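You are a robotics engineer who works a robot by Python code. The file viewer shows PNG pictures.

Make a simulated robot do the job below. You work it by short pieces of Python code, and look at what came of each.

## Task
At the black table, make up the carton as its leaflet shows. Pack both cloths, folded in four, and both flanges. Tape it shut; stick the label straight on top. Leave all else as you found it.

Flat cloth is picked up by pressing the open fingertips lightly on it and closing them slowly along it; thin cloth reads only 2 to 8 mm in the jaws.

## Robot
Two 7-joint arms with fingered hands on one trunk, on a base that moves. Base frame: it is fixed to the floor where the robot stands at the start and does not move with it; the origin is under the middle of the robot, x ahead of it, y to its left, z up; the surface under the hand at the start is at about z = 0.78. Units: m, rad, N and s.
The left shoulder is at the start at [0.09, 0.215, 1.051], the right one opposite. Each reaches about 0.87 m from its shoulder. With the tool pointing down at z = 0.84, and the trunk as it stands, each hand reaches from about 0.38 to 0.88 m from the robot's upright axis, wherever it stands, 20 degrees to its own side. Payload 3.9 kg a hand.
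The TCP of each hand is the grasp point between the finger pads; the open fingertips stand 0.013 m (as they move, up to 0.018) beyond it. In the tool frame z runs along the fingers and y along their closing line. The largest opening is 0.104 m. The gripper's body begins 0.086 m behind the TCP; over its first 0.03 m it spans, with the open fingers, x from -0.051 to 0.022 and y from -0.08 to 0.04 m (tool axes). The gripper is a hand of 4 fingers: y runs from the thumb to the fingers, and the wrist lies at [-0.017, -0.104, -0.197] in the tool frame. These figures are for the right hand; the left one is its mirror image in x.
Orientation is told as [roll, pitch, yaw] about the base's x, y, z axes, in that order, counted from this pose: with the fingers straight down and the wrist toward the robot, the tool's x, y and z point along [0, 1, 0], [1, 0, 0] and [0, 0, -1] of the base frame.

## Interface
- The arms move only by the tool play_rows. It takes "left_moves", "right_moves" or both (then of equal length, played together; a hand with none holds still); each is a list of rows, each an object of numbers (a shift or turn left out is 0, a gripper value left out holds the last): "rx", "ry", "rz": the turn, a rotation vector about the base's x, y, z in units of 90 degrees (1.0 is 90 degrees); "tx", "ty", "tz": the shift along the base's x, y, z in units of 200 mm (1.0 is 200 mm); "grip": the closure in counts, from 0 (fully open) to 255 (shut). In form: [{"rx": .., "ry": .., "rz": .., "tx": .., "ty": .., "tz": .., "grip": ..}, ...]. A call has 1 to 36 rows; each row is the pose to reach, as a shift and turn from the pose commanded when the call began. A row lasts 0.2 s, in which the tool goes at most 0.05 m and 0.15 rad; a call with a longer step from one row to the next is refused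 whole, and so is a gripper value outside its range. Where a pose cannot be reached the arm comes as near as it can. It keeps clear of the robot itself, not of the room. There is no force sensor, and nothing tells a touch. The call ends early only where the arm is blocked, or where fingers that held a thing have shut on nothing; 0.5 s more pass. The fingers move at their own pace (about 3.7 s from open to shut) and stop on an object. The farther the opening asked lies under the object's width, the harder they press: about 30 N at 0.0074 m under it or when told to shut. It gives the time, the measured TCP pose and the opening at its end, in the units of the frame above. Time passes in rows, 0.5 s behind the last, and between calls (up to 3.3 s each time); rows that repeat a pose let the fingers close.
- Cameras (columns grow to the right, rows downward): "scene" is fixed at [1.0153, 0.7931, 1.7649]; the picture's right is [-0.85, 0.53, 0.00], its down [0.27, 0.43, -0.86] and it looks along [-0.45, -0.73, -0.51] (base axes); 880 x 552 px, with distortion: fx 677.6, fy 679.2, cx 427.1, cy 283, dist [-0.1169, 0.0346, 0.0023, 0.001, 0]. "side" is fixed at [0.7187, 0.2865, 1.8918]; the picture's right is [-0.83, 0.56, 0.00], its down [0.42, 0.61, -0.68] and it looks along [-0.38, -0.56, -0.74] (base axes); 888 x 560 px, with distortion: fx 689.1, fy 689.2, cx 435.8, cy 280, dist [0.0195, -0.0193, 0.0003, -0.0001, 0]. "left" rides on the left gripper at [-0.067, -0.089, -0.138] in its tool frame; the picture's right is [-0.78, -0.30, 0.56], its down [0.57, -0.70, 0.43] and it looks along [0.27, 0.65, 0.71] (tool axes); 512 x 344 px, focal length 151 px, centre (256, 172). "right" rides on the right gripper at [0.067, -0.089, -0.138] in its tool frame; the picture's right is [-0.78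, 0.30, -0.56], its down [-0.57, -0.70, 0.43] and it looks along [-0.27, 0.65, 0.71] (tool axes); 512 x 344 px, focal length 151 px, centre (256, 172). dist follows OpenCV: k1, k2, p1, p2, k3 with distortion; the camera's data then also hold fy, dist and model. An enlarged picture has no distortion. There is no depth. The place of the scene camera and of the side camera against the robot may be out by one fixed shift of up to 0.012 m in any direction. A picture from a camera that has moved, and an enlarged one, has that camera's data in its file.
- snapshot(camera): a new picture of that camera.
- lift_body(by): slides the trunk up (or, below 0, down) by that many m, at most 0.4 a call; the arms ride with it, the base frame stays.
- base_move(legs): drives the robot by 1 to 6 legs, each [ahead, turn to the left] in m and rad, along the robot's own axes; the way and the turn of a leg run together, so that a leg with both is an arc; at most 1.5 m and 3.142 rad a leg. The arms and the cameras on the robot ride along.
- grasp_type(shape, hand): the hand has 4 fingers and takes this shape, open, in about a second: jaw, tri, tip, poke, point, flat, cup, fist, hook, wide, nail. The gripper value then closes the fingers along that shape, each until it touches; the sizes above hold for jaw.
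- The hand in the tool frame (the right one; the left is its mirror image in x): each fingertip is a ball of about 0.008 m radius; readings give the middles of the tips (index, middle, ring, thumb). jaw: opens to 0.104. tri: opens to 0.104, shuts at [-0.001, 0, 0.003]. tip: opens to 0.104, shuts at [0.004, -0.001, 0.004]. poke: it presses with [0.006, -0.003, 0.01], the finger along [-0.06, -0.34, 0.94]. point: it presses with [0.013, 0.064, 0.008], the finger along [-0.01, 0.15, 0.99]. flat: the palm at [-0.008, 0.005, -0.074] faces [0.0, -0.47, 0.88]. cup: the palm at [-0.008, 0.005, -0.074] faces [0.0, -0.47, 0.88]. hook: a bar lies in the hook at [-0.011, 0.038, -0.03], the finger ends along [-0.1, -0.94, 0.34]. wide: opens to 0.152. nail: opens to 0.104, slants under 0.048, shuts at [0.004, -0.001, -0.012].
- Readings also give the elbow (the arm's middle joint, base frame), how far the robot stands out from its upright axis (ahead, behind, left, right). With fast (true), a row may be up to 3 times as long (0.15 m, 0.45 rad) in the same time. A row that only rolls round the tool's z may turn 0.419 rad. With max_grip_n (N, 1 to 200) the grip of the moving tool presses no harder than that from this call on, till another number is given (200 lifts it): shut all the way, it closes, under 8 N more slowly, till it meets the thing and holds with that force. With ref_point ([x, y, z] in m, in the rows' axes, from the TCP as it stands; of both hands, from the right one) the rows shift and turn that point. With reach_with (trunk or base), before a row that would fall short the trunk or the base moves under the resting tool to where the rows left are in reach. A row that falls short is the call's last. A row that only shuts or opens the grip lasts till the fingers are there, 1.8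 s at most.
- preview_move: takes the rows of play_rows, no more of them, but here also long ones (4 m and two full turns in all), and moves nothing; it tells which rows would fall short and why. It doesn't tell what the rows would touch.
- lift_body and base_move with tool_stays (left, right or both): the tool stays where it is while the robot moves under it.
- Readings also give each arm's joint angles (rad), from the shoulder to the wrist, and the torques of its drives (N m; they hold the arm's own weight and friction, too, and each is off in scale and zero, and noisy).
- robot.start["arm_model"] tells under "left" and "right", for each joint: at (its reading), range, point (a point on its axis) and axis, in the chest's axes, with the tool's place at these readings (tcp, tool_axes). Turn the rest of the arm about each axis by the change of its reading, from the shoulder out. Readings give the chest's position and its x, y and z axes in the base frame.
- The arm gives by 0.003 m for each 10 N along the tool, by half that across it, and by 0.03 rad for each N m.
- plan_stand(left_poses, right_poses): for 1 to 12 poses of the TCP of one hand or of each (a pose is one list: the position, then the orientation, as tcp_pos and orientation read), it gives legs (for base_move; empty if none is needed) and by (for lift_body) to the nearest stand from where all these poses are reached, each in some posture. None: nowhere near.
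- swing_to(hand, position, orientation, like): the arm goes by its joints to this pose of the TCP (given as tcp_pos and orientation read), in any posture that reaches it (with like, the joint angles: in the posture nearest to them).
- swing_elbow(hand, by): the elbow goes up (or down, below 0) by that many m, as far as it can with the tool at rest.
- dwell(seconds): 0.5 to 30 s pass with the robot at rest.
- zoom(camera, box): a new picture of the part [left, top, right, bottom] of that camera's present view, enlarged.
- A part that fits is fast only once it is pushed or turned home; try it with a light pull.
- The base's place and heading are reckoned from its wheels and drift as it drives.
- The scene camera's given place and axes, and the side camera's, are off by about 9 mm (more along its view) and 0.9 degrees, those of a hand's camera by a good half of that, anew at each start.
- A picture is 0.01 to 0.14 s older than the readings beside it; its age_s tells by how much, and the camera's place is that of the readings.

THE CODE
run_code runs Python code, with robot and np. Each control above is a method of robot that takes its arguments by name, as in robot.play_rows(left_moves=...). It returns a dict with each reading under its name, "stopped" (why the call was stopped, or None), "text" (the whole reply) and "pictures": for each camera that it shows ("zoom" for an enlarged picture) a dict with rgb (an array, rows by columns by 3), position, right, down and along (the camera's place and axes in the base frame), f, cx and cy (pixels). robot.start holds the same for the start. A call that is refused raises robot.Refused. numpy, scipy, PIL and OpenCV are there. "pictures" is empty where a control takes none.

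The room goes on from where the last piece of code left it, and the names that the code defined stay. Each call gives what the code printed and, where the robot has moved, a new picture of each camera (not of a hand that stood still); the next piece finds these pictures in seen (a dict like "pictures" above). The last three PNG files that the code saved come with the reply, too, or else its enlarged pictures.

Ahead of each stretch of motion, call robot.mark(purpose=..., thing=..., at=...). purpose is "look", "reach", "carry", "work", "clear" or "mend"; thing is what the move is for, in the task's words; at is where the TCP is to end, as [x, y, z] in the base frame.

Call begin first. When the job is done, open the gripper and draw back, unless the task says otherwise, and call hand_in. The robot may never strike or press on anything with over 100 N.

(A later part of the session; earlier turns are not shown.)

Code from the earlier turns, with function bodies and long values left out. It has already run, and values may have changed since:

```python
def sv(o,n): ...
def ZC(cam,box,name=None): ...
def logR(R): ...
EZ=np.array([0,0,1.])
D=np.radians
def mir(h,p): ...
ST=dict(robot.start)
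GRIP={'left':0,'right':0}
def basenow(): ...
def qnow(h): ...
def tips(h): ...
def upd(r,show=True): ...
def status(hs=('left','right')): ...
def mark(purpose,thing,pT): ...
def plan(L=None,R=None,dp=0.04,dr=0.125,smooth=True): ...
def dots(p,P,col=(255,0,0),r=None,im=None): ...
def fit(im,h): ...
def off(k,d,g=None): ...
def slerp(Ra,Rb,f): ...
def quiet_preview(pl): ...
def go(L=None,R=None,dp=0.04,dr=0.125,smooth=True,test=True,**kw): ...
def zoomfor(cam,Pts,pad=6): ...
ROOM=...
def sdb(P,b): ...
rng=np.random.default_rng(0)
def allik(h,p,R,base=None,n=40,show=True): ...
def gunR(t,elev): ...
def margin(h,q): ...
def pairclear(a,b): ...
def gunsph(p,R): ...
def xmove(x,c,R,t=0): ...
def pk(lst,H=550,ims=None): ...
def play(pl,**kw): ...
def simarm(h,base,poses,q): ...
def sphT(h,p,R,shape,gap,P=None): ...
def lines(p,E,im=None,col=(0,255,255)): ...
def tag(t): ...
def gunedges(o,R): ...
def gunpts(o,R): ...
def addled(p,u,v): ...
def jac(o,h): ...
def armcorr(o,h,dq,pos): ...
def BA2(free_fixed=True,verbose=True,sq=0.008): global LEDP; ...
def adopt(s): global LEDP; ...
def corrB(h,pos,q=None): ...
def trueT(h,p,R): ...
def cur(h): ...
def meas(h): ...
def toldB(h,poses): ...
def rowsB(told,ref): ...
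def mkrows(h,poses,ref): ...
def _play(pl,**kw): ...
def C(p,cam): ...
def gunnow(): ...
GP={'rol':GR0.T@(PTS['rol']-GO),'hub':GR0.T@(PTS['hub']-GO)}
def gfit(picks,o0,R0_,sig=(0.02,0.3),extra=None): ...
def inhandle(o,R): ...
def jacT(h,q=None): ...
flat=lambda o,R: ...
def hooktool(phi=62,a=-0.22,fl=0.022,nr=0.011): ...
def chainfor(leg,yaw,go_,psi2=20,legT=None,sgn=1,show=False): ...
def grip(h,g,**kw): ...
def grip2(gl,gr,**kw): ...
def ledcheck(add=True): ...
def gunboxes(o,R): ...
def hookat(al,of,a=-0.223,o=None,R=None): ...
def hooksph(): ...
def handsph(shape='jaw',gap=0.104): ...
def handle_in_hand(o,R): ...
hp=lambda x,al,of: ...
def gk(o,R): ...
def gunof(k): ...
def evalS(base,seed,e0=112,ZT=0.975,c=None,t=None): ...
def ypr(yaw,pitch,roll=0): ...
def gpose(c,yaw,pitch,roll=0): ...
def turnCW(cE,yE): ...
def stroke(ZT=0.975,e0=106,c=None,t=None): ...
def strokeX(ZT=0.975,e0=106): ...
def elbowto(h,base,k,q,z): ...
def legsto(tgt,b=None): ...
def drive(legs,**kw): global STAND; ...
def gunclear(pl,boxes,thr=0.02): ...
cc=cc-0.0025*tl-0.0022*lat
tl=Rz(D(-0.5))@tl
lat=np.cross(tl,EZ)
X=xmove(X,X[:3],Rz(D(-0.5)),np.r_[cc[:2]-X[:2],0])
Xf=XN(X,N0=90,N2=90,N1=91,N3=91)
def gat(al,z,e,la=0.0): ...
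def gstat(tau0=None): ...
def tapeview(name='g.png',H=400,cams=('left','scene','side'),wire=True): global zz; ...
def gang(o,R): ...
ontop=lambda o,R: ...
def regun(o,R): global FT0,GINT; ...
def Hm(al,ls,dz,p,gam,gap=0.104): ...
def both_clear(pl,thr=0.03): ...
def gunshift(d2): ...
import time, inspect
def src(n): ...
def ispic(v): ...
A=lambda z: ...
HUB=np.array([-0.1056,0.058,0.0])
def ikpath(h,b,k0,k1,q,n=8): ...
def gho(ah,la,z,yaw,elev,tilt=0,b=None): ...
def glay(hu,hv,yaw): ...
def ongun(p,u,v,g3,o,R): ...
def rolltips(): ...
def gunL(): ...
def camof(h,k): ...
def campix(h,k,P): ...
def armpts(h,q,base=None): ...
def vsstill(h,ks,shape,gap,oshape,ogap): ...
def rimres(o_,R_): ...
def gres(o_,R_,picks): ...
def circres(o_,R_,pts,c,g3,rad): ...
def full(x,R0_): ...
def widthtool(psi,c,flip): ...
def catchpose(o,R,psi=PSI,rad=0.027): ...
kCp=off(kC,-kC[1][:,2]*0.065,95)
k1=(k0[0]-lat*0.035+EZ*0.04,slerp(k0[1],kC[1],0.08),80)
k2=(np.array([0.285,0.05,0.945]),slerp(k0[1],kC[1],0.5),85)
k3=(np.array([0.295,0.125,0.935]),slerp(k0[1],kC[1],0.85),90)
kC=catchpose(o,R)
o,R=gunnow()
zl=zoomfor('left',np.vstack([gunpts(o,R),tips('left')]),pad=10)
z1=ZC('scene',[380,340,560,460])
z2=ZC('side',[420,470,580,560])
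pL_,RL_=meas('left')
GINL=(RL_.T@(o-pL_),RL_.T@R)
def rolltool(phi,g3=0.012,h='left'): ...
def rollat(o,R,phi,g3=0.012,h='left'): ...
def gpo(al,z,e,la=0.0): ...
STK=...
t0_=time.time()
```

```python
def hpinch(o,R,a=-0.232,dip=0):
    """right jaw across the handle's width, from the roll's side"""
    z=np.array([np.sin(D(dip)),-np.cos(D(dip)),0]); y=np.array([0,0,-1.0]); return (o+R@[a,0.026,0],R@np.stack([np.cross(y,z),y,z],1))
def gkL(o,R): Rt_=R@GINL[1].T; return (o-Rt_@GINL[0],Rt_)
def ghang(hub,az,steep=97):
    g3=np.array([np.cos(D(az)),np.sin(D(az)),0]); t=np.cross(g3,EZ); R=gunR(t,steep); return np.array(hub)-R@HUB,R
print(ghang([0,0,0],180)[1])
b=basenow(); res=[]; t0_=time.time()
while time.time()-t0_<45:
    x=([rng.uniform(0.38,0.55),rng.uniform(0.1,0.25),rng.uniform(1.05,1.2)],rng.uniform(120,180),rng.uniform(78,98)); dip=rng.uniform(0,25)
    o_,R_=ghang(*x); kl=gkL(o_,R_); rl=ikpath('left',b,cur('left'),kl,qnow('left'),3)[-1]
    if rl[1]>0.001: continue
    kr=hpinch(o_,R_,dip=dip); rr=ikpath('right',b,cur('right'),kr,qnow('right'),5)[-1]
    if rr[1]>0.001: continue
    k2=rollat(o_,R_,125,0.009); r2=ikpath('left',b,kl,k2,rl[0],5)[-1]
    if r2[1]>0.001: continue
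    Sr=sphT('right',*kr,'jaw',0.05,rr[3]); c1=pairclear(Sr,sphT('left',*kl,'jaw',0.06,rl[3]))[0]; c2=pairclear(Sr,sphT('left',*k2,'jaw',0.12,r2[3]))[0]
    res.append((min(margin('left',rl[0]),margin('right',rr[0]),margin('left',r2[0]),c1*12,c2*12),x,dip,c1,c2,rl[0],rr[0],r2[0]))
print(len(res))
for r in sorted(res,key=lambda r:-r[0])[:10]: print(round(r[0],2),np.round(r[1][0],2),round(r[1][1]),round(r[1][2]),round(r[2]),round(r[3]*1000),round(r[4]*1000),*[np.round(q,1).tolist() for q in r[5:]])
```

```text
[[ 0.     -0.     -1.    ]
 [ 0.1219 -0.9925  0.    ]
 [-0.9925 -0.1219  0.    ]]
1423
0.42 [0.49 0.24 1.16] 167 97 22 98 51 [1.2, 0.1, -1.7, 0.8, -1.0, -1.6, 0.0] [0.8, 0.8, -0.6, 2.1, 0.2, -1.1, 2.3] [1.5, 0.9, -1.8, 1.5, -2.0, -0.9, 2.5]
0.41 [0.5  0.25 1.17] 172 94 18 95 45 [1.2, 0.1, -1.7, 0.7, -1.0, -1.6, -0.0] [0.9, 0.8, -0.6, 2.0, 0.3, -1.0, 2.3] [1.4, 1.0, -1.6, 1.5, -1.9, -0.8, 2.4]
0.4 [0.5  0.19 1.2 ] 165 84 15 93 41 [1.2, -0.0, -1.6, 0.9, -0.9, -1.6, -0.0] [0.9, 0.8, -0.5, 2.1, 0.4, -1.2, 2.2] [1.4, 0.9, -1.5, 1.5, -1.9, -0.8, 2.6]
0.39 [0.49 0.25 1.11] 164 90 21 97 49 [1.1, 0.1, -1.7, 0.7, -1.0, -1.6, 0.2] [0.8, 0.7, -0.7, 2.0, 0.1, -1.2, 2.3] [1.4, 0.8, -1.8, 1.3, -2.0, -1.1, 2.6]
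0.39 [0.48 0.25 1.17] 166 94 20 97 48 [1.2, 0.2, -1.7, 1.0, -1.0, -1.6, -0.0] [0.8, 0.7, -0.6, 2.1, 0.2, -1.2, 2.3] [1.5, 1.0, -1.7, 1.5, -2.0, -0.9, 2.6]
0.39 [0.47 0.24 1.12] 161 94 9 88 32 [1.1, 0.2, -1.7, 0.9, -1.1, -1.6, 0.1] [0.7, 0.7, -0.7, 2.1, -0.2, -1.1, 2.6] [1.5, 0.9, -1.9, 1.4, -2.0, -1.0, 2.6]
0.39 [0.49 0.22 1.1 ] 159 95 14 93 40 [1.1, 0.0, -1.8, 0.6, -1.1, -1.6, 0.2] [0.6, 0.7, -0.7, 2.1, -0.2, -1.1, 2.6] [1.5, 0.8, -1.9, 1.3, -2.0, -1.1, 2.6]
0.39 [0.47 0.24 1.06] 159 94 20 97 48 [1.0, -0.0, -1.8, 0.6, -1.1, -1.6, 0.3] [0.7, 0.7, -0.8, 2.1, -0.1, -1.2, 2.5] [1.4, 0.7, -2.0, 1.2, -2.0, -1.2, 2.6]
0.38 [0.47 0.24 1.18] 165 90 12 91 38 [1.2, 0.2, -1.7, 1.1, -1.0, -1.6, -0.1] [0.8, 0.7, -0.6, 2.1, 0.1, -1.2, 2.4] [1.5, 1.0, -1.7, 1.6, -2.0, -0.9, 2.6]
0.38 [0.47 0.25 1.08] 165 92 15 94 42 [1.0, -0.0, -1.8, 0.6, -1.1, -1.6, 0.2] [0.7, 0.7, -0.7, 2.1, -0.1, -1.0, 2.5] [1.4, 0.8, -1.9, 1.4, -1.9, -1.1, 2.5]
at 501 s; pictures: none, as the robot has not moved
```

```python
mark('mend','tape gun: free the handle to grip it anew',cur('right')[0]+[0,0,0.05])
r=grip('right',0); status()
o,R=gunL(); handle_in_hand(o,R)
zl=zoomfor('left',np.vstack([gunpts(o,R),tips('left')]),pad=10); z1=ZC('scene',[380,340,560,460]); zr_=ZC('right',[230,110,430,343])
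sv(np.hstack([fit(lines(z,gunedges(o,R)),420) for z in (zl,z1,zr_)]),'a.png')
```

```text
t 502.4 base [-0.124  0.035  0.411  1.251]
left tcp [0.3857 0.1986 0.9592] err [ 0.3  0.3 -0.8] mm [-0.2  0.1  0. ] gap 0.0409 q [ 1.02  0.45 -1.96  1.45 -1.13 -1.53  1.05] tau [15.06, 0.09, 7.45, 5.52, -1.27, -1.13, -0.39]
right tcp [0.5592 0.3328 1.035 ] err [-0.2  0.7 -0.4] mm [-0.1  0.   0.3] gap 0.0399 q [ 1.2   0.23 -1.53  1.02 -0.23 -1.55  2.13] tau [18.63, 2.49, 7.87, 1.03, -1.04, -0.39, 0.08]
  a -0.17 x -0.087 along -0.071 off 0.058
  a -0.20 x -0.066 along -0.052 off 0.047
  a -0.23 x -0.045 along -0.033 off 0.037
  a -0.26 x -0.024 along -0.014 off 0.027
  a -0.29 x -0.004 along 0.005 off 0.016
  g3 in (along,off) [-0.67  0.21]
  tips [[0.009, 0.053, 0.038], [-0.011, 0.058, 0.041], [-0.033, 0.052, 0.04], [0.05, 0.053, 0.008]]
at 502 s; pictures: scene, right, side, a.png
```

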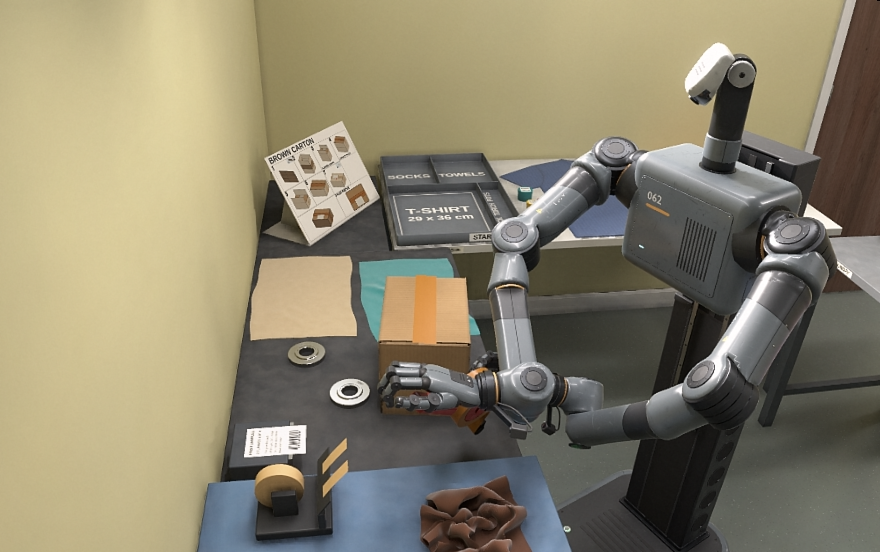

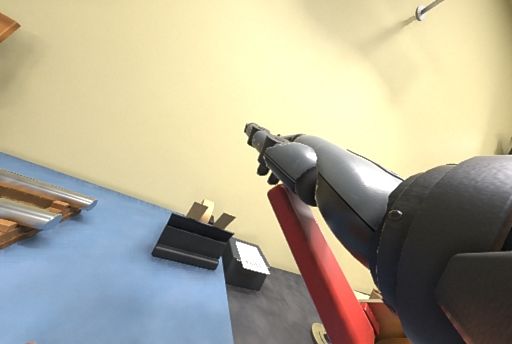

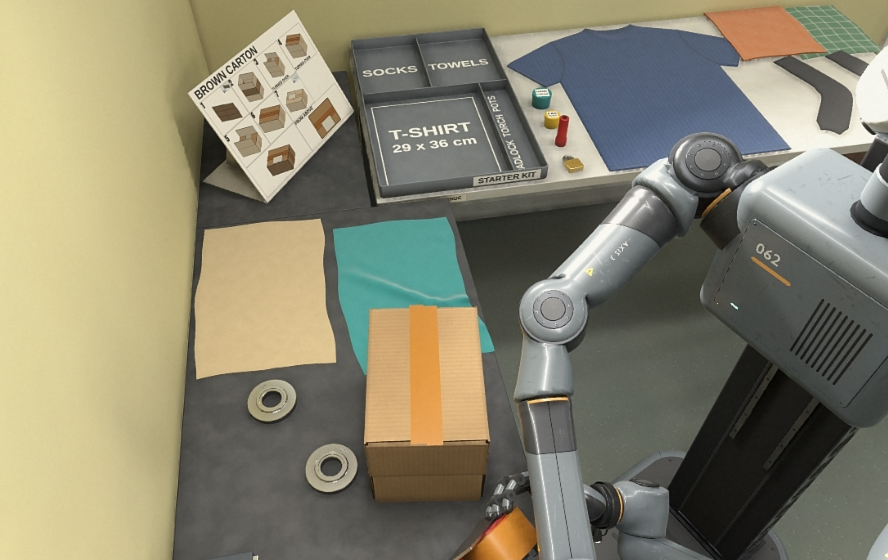

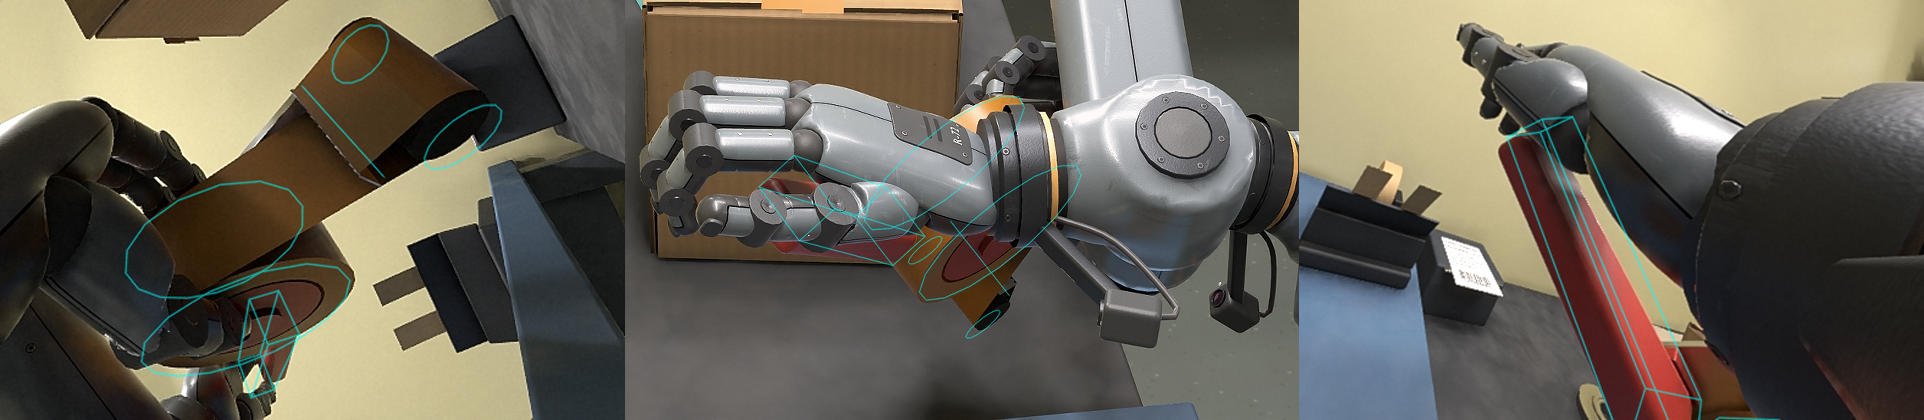

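```python
def gunofL(k): return k[0]+k[1]@GINL[0],k[1]@GINL[1]
def chk(pl,shp,gaps,held=None,boxes=None):
    """row by row: arm to arm, held gun to the other arm, arms to boxes"""
    n=len(next(iter(pl.values()))); S={}; boxes=ROOM if boxes is None else boxes
    for h in ('left','right'):
        if h in pl:
            rs=simarm(h,basenow(),[k[:2] for k in pl[h]],qnow(h)); S[h]=[sphT(h,*k[:2],shp[h],gaps[h],r[3]) for k,r in zip(pl[h],rs)]
            print(h,'n',n,'ik %.4f'%max(r[1] for r in rs),'m %.2f'%min(margin(h,r[0]) for r in rs),np.round(rs[-1][0],1),'box',sorted([(round((sdb(s[0],b_)-s[1]).min()*1000),i,b_[0]) for i,s in enumerate(S[h]) for b_ in boxes])[:4])
        else: S[h]=[sphT(h,*cur(h),shp[h],gaps[h],armpts(h,qnow(h)))]*n
    print('arms',[round(pairclear(a,b_)[0]*1000) for a,b_ in zip(S['left'],S['right'])])
    if held:
        oh='right' if held=='left' else 'left'; gs_=[(gunofL if held=='left' else gunof)(k) for k in pl.get(held,[cur(held)]*n)]
        print('gun-other',[round(min((sdb(s[0],b_)-s[1]).min() for b_ in gunboxes(*g_))*1000) for g_,s in zip(gs_,S[oh])])
        print('gun-box',sorted([(round((sdb(s[0],b_)-s[1]).min()*1000),i,b_[0]) for i,g_ in enumerate(gs_) for s in [gunsph(*g_)] for b_ in boxes])[:3])
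X=xmove(Xf,[0.015,0,0]) if False else X
CBX=[('carton',cc+lat*0.014+EZ*0.878,np.array([tl,lat,EZ]),np.array([0.133,0.095,0.098]))]
oG,RG=ghang([0.47,0.19,1.08],162,95); kLh=gkL(oG,RG); kRh=hpinch(oG,RG,dip=20); kRp=off(kRh,-kRh[1][:,2]*0.085,0)
r0=cur('right'); l0=cur('left'); 
r1=(r0[0]+[0,0,0.07],r0[1]); r2=(np.array([0.53,0.22,1.2]),slerp(r0[1],kRh[1],0.35)); r3=(np.array([0.475,0.13,1.25]),slerp(r0[1],kRh[1],0.75))
l1=l0; l2=(l0[0]+[0.01,0,0.01],slerp(l0[1],kLh[1],0.1)); l3=((l0[0]+kLh[0])/2,slerp(l0[1],kLh[1],0.5))
pl=plan(L=[l1,l2,l3,kLh],R=[r1,r2,r3,kRp],dp=0.035,dr=0.1)
chk(pl,{'left':'jaw','right':'hook'},{'left':0.055,'right':0},'left',ROOM+CBX); print(quiet_preview(pl)[:300])
```

```text
left n 20 ik 0.0001 m 0.26 [ 0.9 -0.1 -1.4  0.5 -1.6 -1.5  0.2] box [(-2, 19, 'carton'), (0, 18, 'carton'), (4, 17, 'carton'), (11, 16, 'carton')]
right n 20 ik 0.0001 m 0.06 [ 0.2  0.5 -0.3  2.4  0.1 -1.2  2. ] box [(98, 9, 'carton'), (98, 10, 'carton'), (101, 8, 'carton'), (101, 11, 'carton')]
arms [45, 65, 80, 89, 102, 119, 139, 157, 172, 188, 205, 202, 199, 186, 172, 159, 147, 135, 125, 120]
gun-other [10, 27, 40, 54, 75, 98, 121, 141, 156, 164, 167, 170, 167, 151, 135, 119, 104, 89, 76, 71]
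gun-box [(48, 11, 'blue'), (48, 12, 'blue'), (50, 10, 'blue')]
every row is in reach
left fingertips at the last pose, as now bent (base frame): [[0.532, -0.028, 1.056], [0.518, -0.04, 1.066], [0.504, -0.055, 1.073], [0.477, 0.006, 1.059]]
right fingertips at the last pose, as now bent (base frame): [[0.487, -0.088, 1.242], [0.489, -0.09, 1.221], [0.479, -0.095
at 502 s; pictures: scene, side
```

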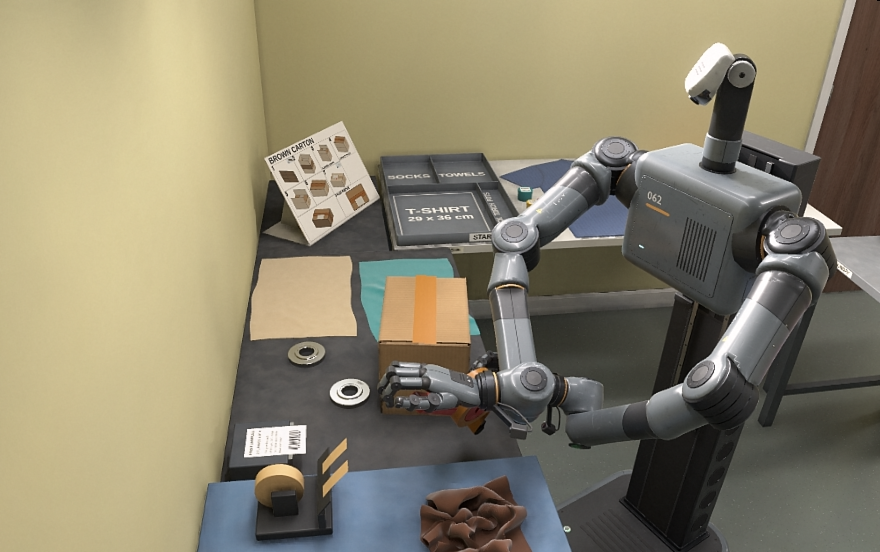

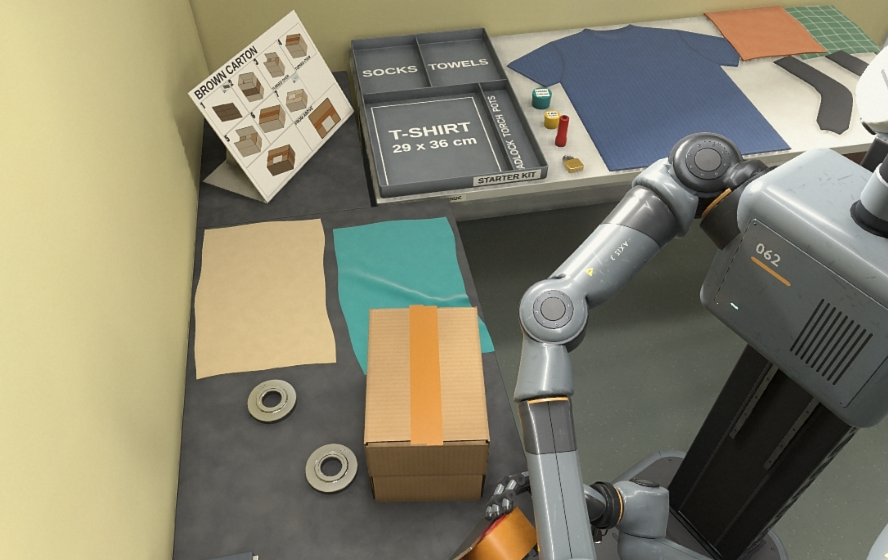

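```python
oG,RG=ghang([0.48,0.23,1.15],163,95); kLh=gkL(oG,RG); kRh=hpinch(oG,RG,dip=20); kRp=off(kRh,-kRh[1][:,2]*0.08,0)
r2=(np.array([0.54,0.26,1.22]),slerp(r0[1],kRh[1],0.35)); r3=(np.array([0.49,0.175,1.295]),slerp(r0[1],kRh[1],0.75))
l2=(l0[0]+[0.01,0,0.015],slerp(l0[1],kLh[1],0.1)); l3=((l0[0]+kLh[0])/2+[0,0,0.01],slerp(l0[1],kLh[1],0.5))
pl=plan(L=[l1,l2,l3,kLh],R=[r1,r2,r3,kRp],dp=0.035,dr=0.09)
chk(pl,{'left':'jaw','right':'hook'},{'left':0.055,'right':0},'left',ROOM+CBX); t=quiet_preview(pl); print(t[:100])
```

```text
left n 22 ik 0.0000 m 0.50 [ 0.9  0.1 -1.3  0.9 -1.5 -1.4 -0. ] box [(33, 21, 'carton'), (34, 20, 'carton'), (35, 19, 'carton'), (37, 18, 'carton')]
right n 22 ik 0.0000 m 0.19 [ 0.5  0.4 -0.3  2.3  0.1 -1.4  1.9] box [(74, 18, 'carton'), (74, 19, 'carton'), (75, 17, 'carton'), (75, 20, 'carton')]
arms [45, 65, 81, 92, 104, 118, 133, 149, 156, 164, 174, 185, 197, 197, 187, 174, 162, 151, 140, 130, 121, 117]
gun-other [10, 27, 42, 56, 74, 95, 115, 136, 145, 147, 147, 148, 149, 151, 143, 130, 117, 105, 94, 83, 73, 68]
gun-box [(54, 10, 'blue'), (55, 0, 'table'), (55, 1, 'table')]
every row is in reach
left fingertips at the last pose, as now bent (base frame): [[0.557, 0.005, 1.
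at 502 s; pictures: scene, side
```

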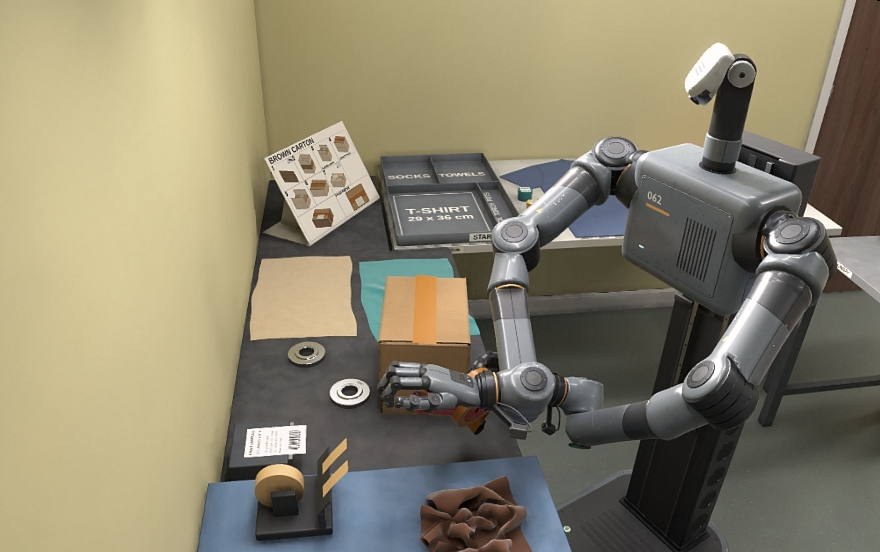

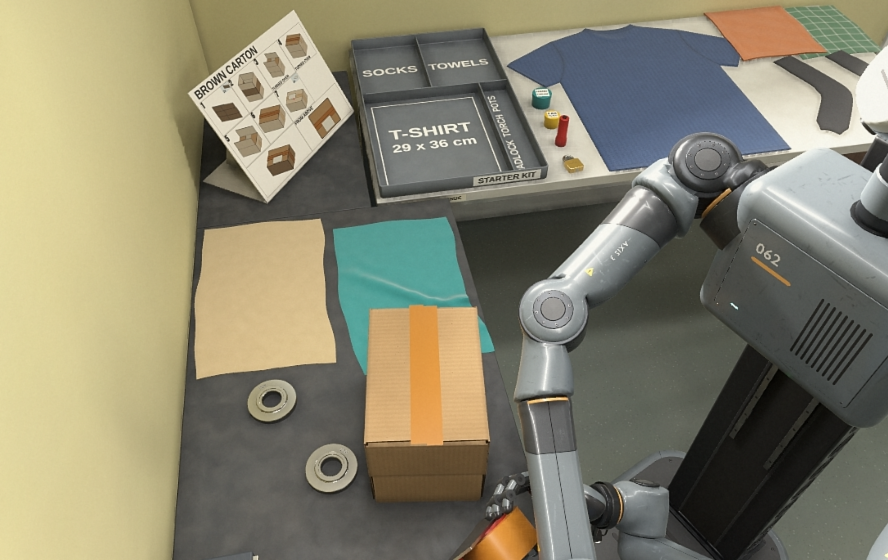

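```python
mark('mend','tape gun: grip it anew',kRh[0])
play(pl); upd(robot.grasp_type(shape='jaw',hand='right')); GRIP['right']=0; status()
o,R=gunL()
gv={c:zoomfor(c,gunpts(o,R),pad=12) for c in ('left','right','scene','side')}
sv(np.hstack([fit(lines(gv[c],gunedges(o,R)),620) for c in ('scene','side')]),'b.png'); sv(np.hstack([fit(lines(gv[c],gunedges(o,R)),620) for c in ('left','right')]),'a.png')
```

```text
t 508.2 base [-0.123  0.035  0.411  1.252]
left tcp [0.4792 0.218  1.1254] err [ 0.3  0.6 -0.6] mm [-0.2 -0.   0. ] gap 0.0406 q [ 1.22  0.13 -1.85  0.89 -0.93 -1.67  0.06] tau [19.6, 0.97, 5.99, 1.43, -0.59, -0.69, -0.48]
right tcp [0.4637 0.1768 1.2984] err [ 0.5  0.3 -0.5] mm [-0.2 -0.1  0.2] gap 0.0934 q [ 0.65  1.01 -0.48  2.35  0.28 -1.18  2.41] tau [12.42, 5.6, 8.93, 2.16, -1.14, 0.63, -0.08]
at 508 s; pictures: scene, right, left, side, b.png, a.png
```

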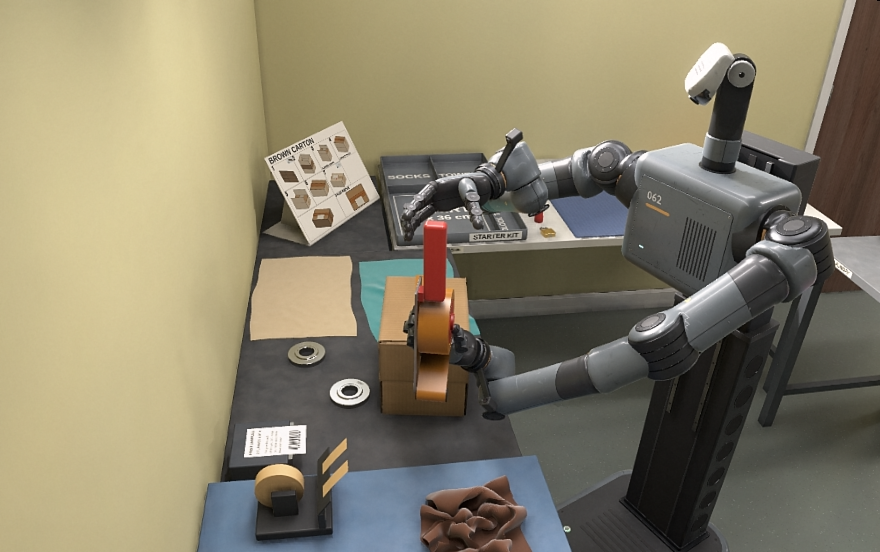

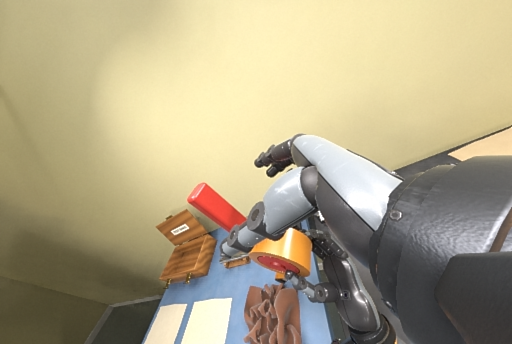

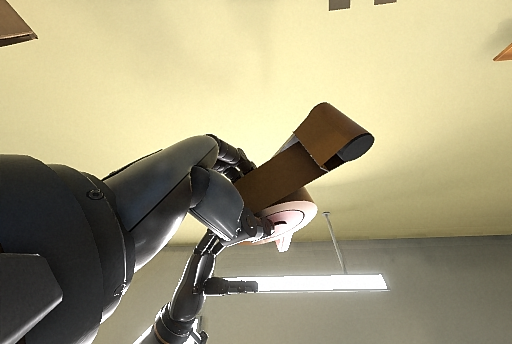

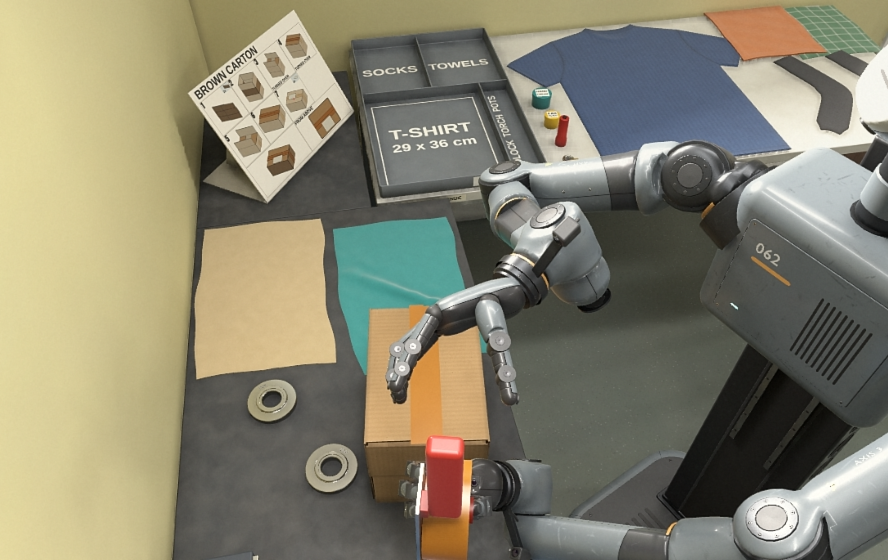

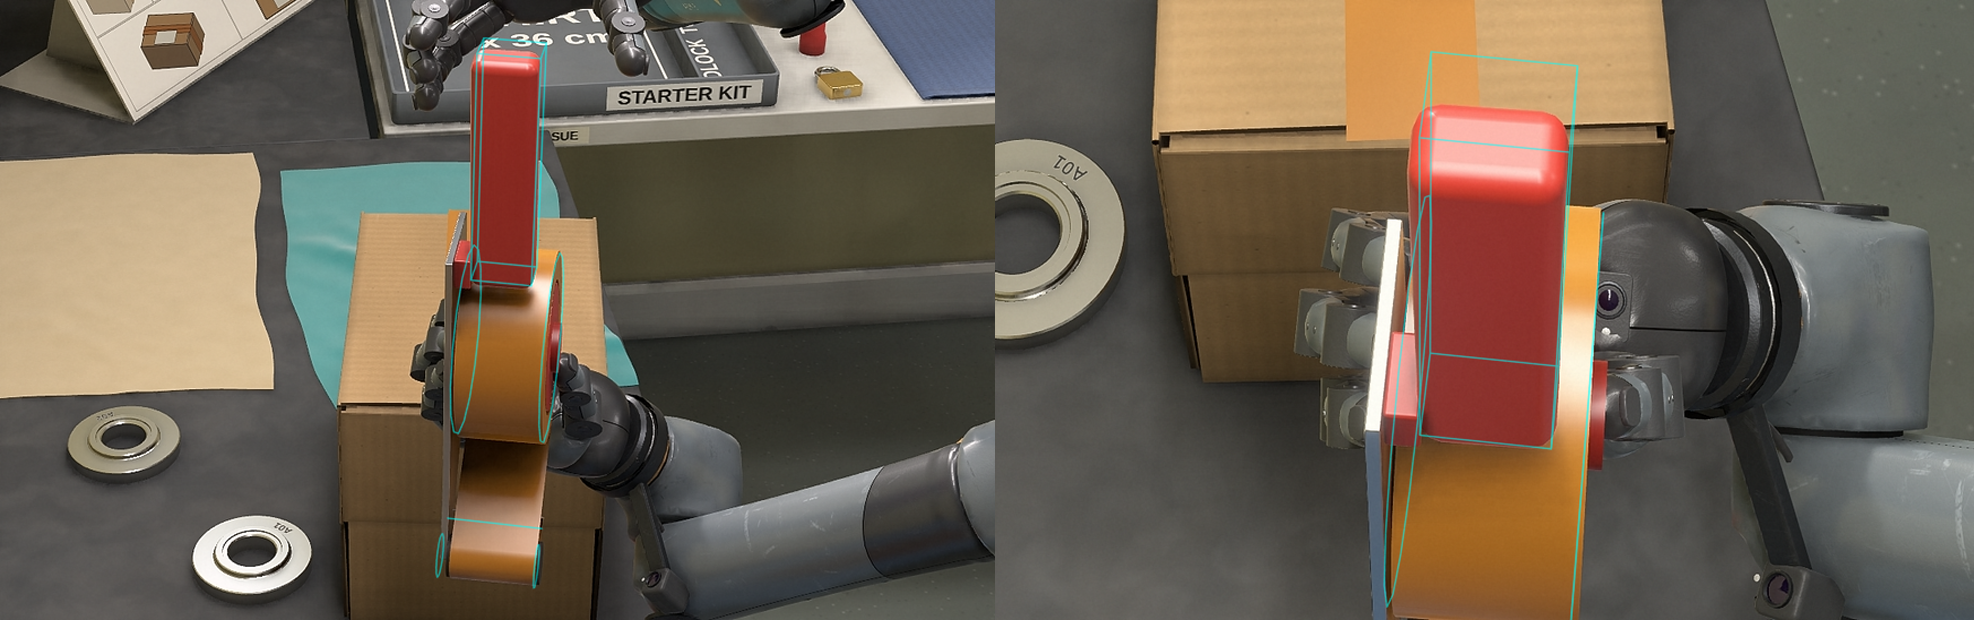

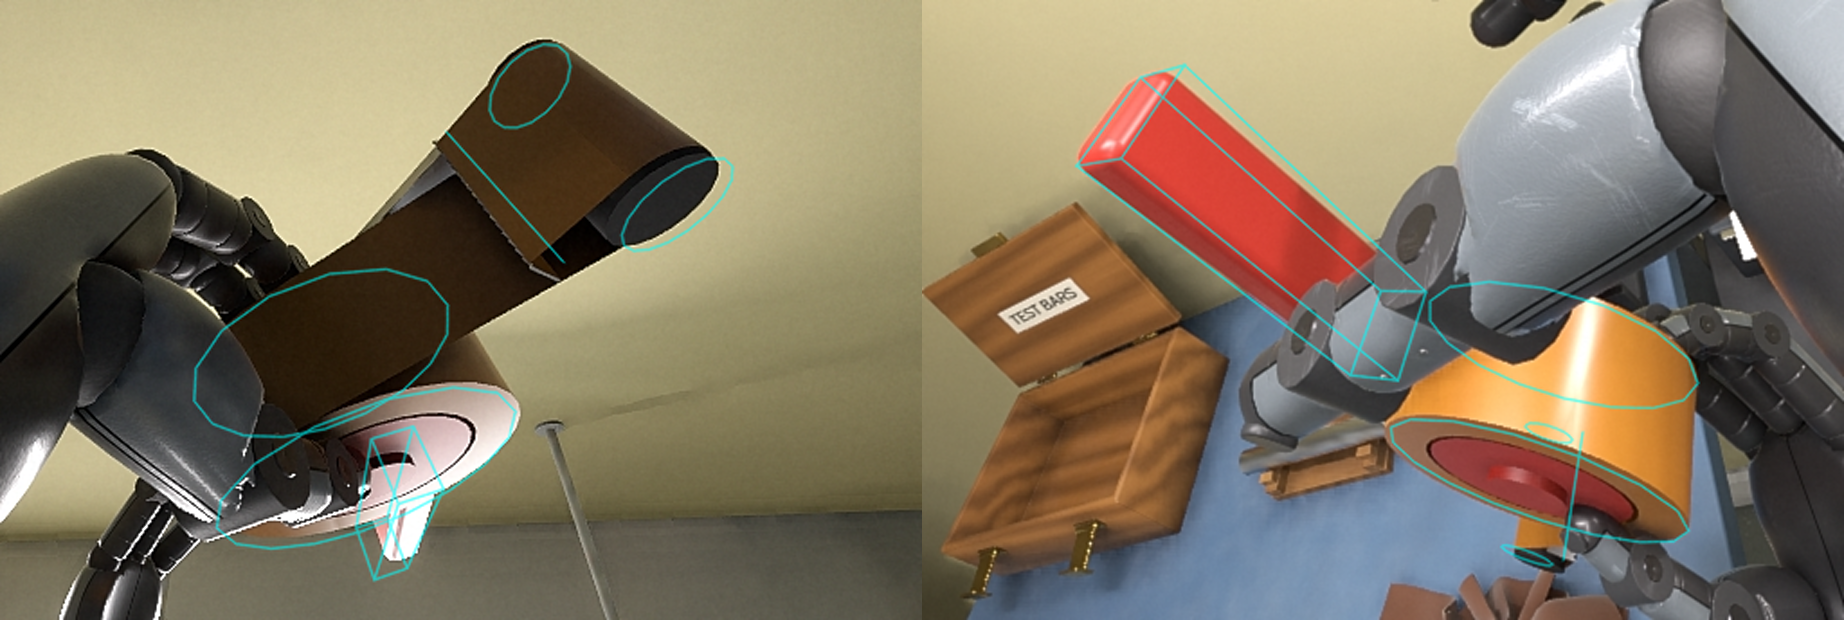

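```python
GP['tail']=np.array([-0.290,0.026,0.0])
picks=pk([(505,61,'tail'),(1488,146,'tail'),(1394,220,'pT'),(1372,431,'pL'),(463,212,'pT'),(448,263,'pL')],H=620,ims=[gv['scene'],gv['side']])+pk([(662,196,'rol'),(1124,118,'tail'),(1526,485,'hub'),(1543,560,'rol')],H=620,ims=[gv['left'],gv['right']])
o2,R2=gfit(picks,o,R,sig=(0.05,0.5)); print((o2-o)@R,np.degrees(logR(R2@R.T))@R, (o2+R2@[-0.23,0.026,0]-o)@R)
pL_,RL_=meas('left'); GINL=(RL_.T@(o2-pL_),RL_.T@R2)
sv(np.hstack([fit(lines(gv[c],gunedges(o2,R2)),620) for c in ('side','right')]),'a.png')
for dip in (-4,3):
    kRh=hpinch(o2,R2,a=-0.245,dip=dip); pl=plan(R=[off(kRh,-kRh[1][:,2]*0.035,60),kRh+(95,)],dp=0.02); print(dip,quiet_preview(pl)[:100]); chk(pl,{'left':'jaw','right':'jaw'},{'left':0.055,'right':0.07},'left',ROOM+CBX)
```

```text
res [ 0.7  1.2  0.   1.5 -2.3 -1.2 -0.9 -1.8 -2.   0.7 -0.2 -0.8 -0.7  1.9  0.5  2.3 -0.3  5.5 -1.9 -0.4]
[ 0.0023  0.0055 -0.0007] [ 0.2794 -0.1336  3.0592] [-0.2287  0.0192 -0.0012]
-4 every row is in reach
right fingertips at the last pose, as now bent (base frame): [[0.601, 0.008, 1
right n 6 ik 0.0001 m 0.18 [ 0.5  0.3 -0.5  2.  -0.3 -0.8  2.4] box [(80, 2, 'carton'), (81, 3, 'carton'), (83, 4, 'carton'), (86, 5, 'carton')]
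arms [107, 101, 95, 87, 87, 87]
gun-other [51, 37, 31, 21, 18, 18]
gun-box [(130, 0, 'disp'), (130, 1, 'disp'), (130, 2, 'disp')]
3 every row is in reach
right fingertips at the last pose, as now bent (base frame): [[0.602, 0.009, 1
right n 6 ik 0.0001 m 0.18 [ 0.6  0.4 -0.5  2.1 -0.2 -1.   2.3] box [(74, 3, 'carton'), (74, 4, 'carton'), (76, 5, 'carton'), (82, 2, 'carton')]
arms [107, 103, 101, 98, 96, 96]
gun-other [52, 39, 30, 20, 18, 18]
gun-box [(130, 0, 'disp'), (130, 1, 'disp'), (130, 2, 'disp')]
at 508 s; pictures: scene, side, a.png
```

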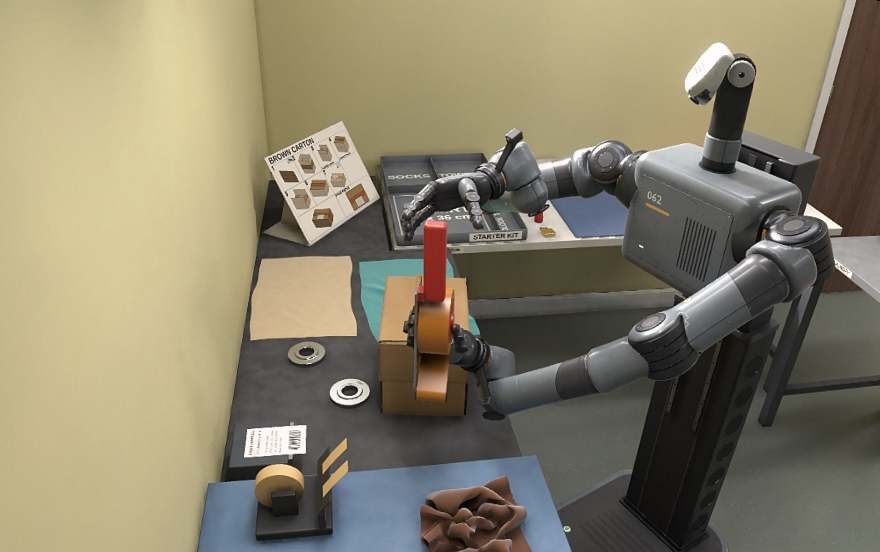

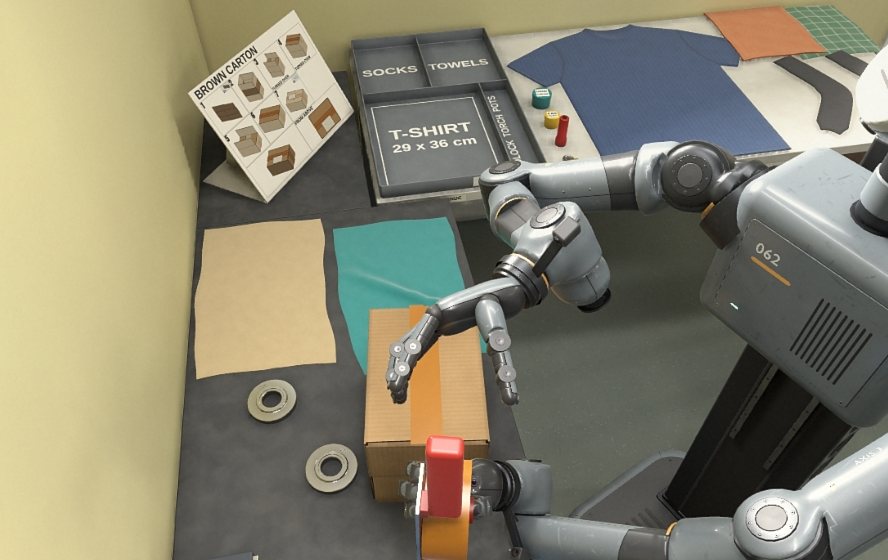

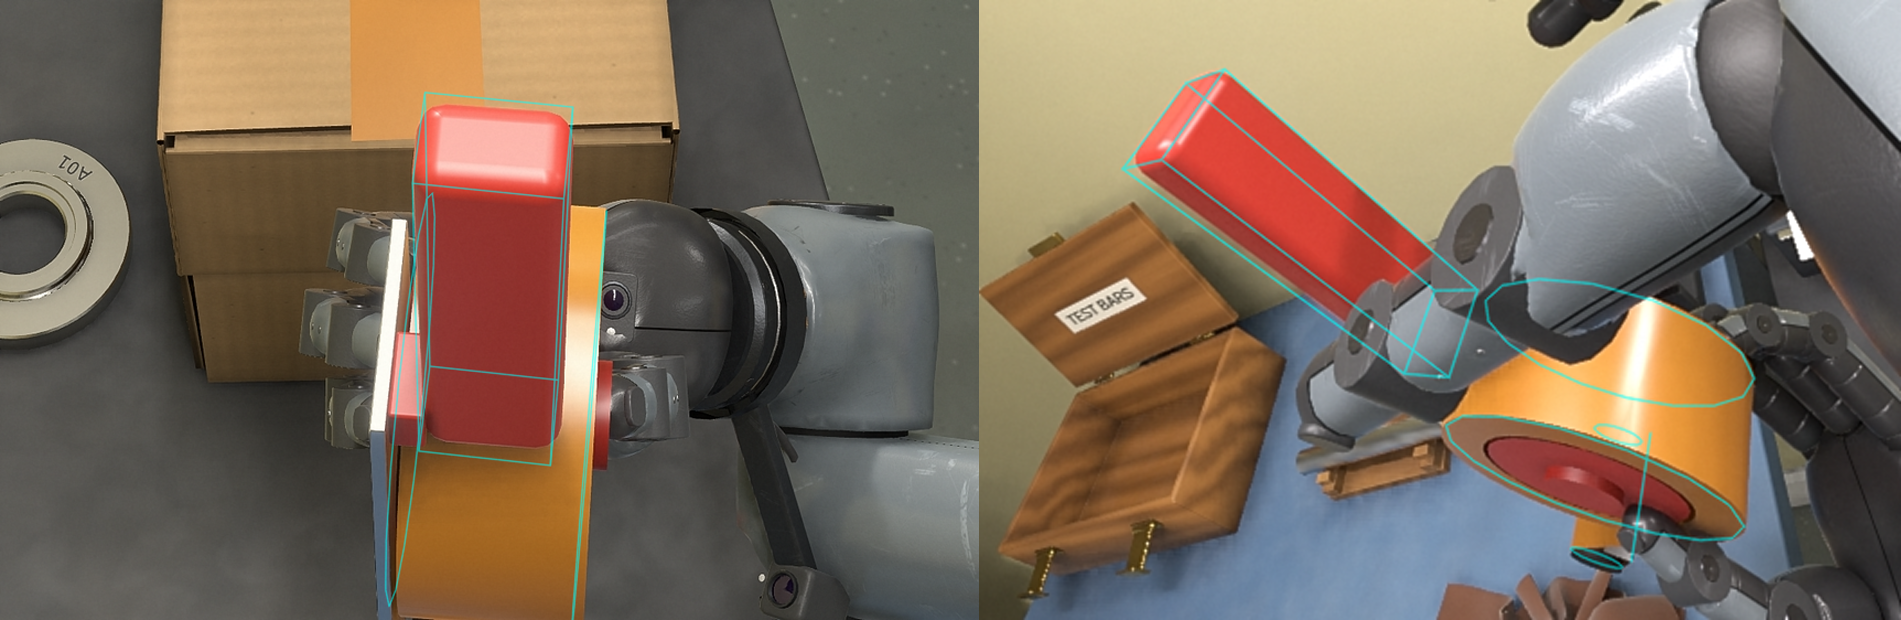

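```python
kRh=hpinch(o2,R2,a=-0.245,dip=-2); kRh=off(kRh,R2[:,1]*0.004)
go(R=[off(kRh,-kRh[1][:,2]*0.035,60),kRh+(120,)],dp=0.018)
o,R=gunL(); print(np.round((tips('right')-o)@R,4))
Pz=np.vstack([tips('right'),o+R@GP['tail']]); zt=[zoomfor(c,Pz,pad=14) for c in ('right','scene','side')]
sv(np.hstack([fit(dots(z,tips('right'),r=0.008),410) for z in zt]),'c.png')
```

```text
[[-0.2547  0.0249 -0.0344]
 [-0.2339  0.0251 -0.035 ]
 [-0.2122  0.0273 -0.0364]
 [-0.2438  0.026   0.0337]]
at 510 s; pictures: scene, right, side, c.png
```

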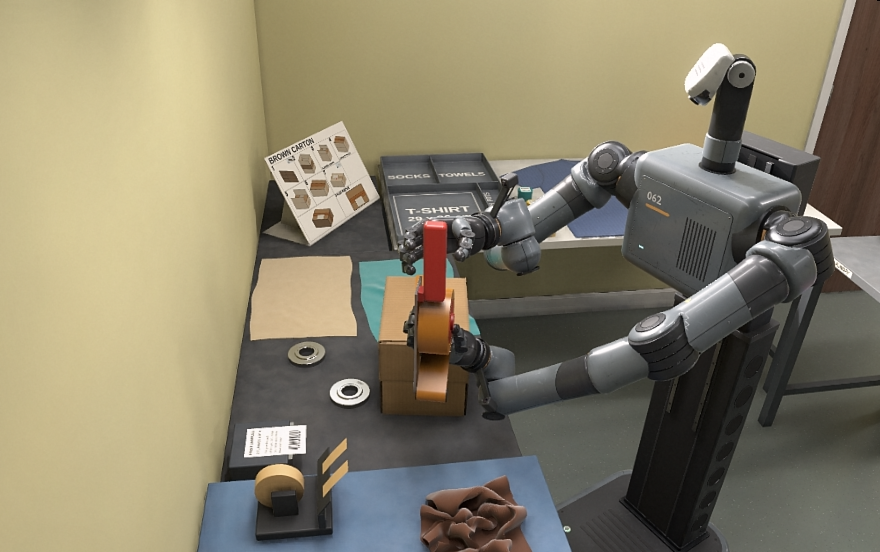

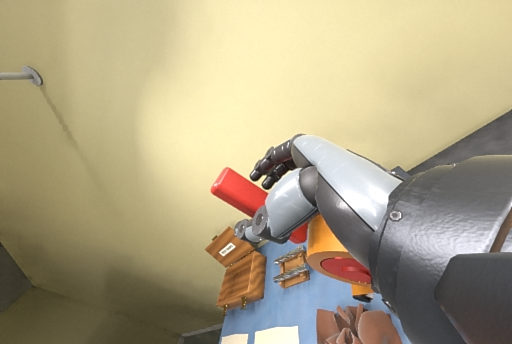

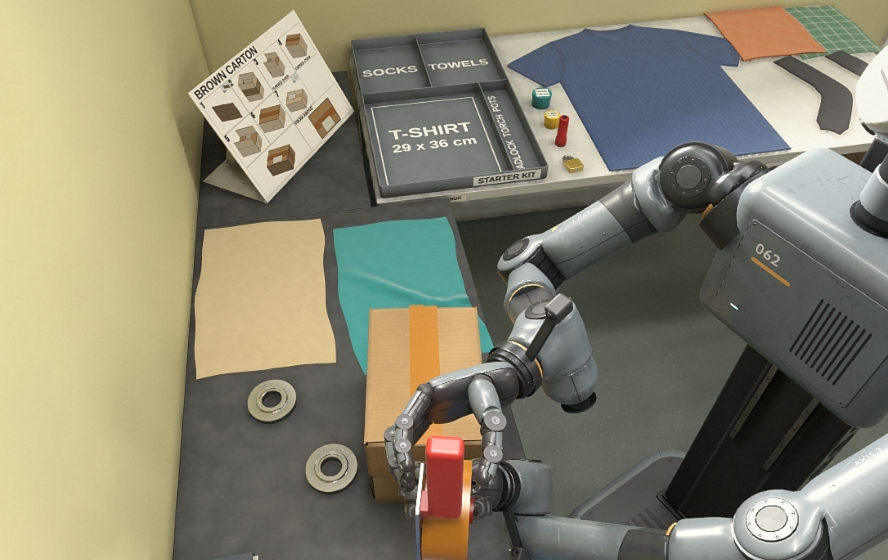

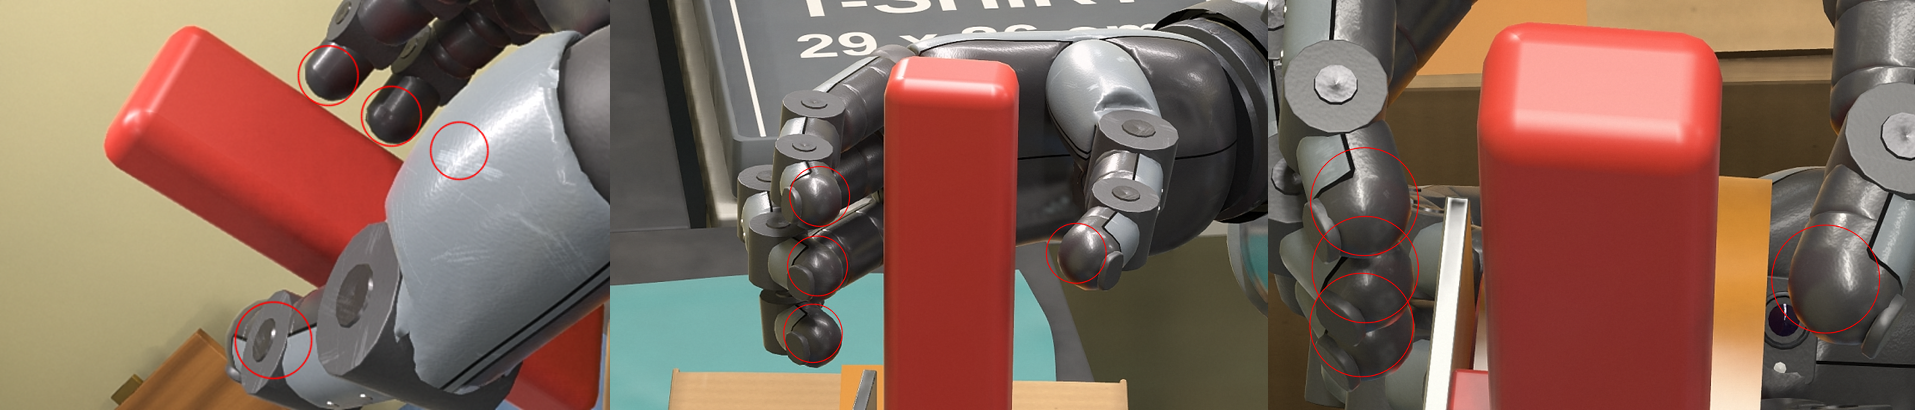

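```python
tauR0=np.array(ST['right_joint torques'])
grip('right',235,max_grip_n=200); o,R=gunL(); print(np.round((tips('right')-o)@R,4).tolist()); regun(o,R); status()
zt=[zoomfor(c,Pz,pad=14) for c in ('right','scene','side')]
sv(np.hstack([fit(A(z),410) for z in zt]),'c.png')
```

```text
[[-0.2539, 0.0255, -0.0208], [-0.2337, 0.0251, -0.022], [-0.2133, 0.0283, -0.0219], [-0.2438, 0.0274, 0.0232]]
t 511.3 base [-0.123  0.035  0.411  1.251]
left tcp [0.479  0.2179 1.1253] err [ 0.1  0.5 -0.7] mm [-0.1  0.1  0. ] gap 0.0406 q [ 1.22  0.13 -1.85  0.89 -0.93 -1.67  0.06] tau [19.68, 1.44, 6.52, 1.96, -0.56, -0.6, -0.46]
right tcp [0.4888 0.2541 1.2891] err [ 0.4  0.7 -0.6] mm [-0.2 -0.   0. ] gap 0.0262 q [ 0.61  0.57 -0.58  2.03 -0.28 -0.91  2.58] tau [14.94, 1.9, 7.36, 4.63, -0.98, 0.73, 0.05]
at 511 s; pictures: scene, right, side, c.png
```

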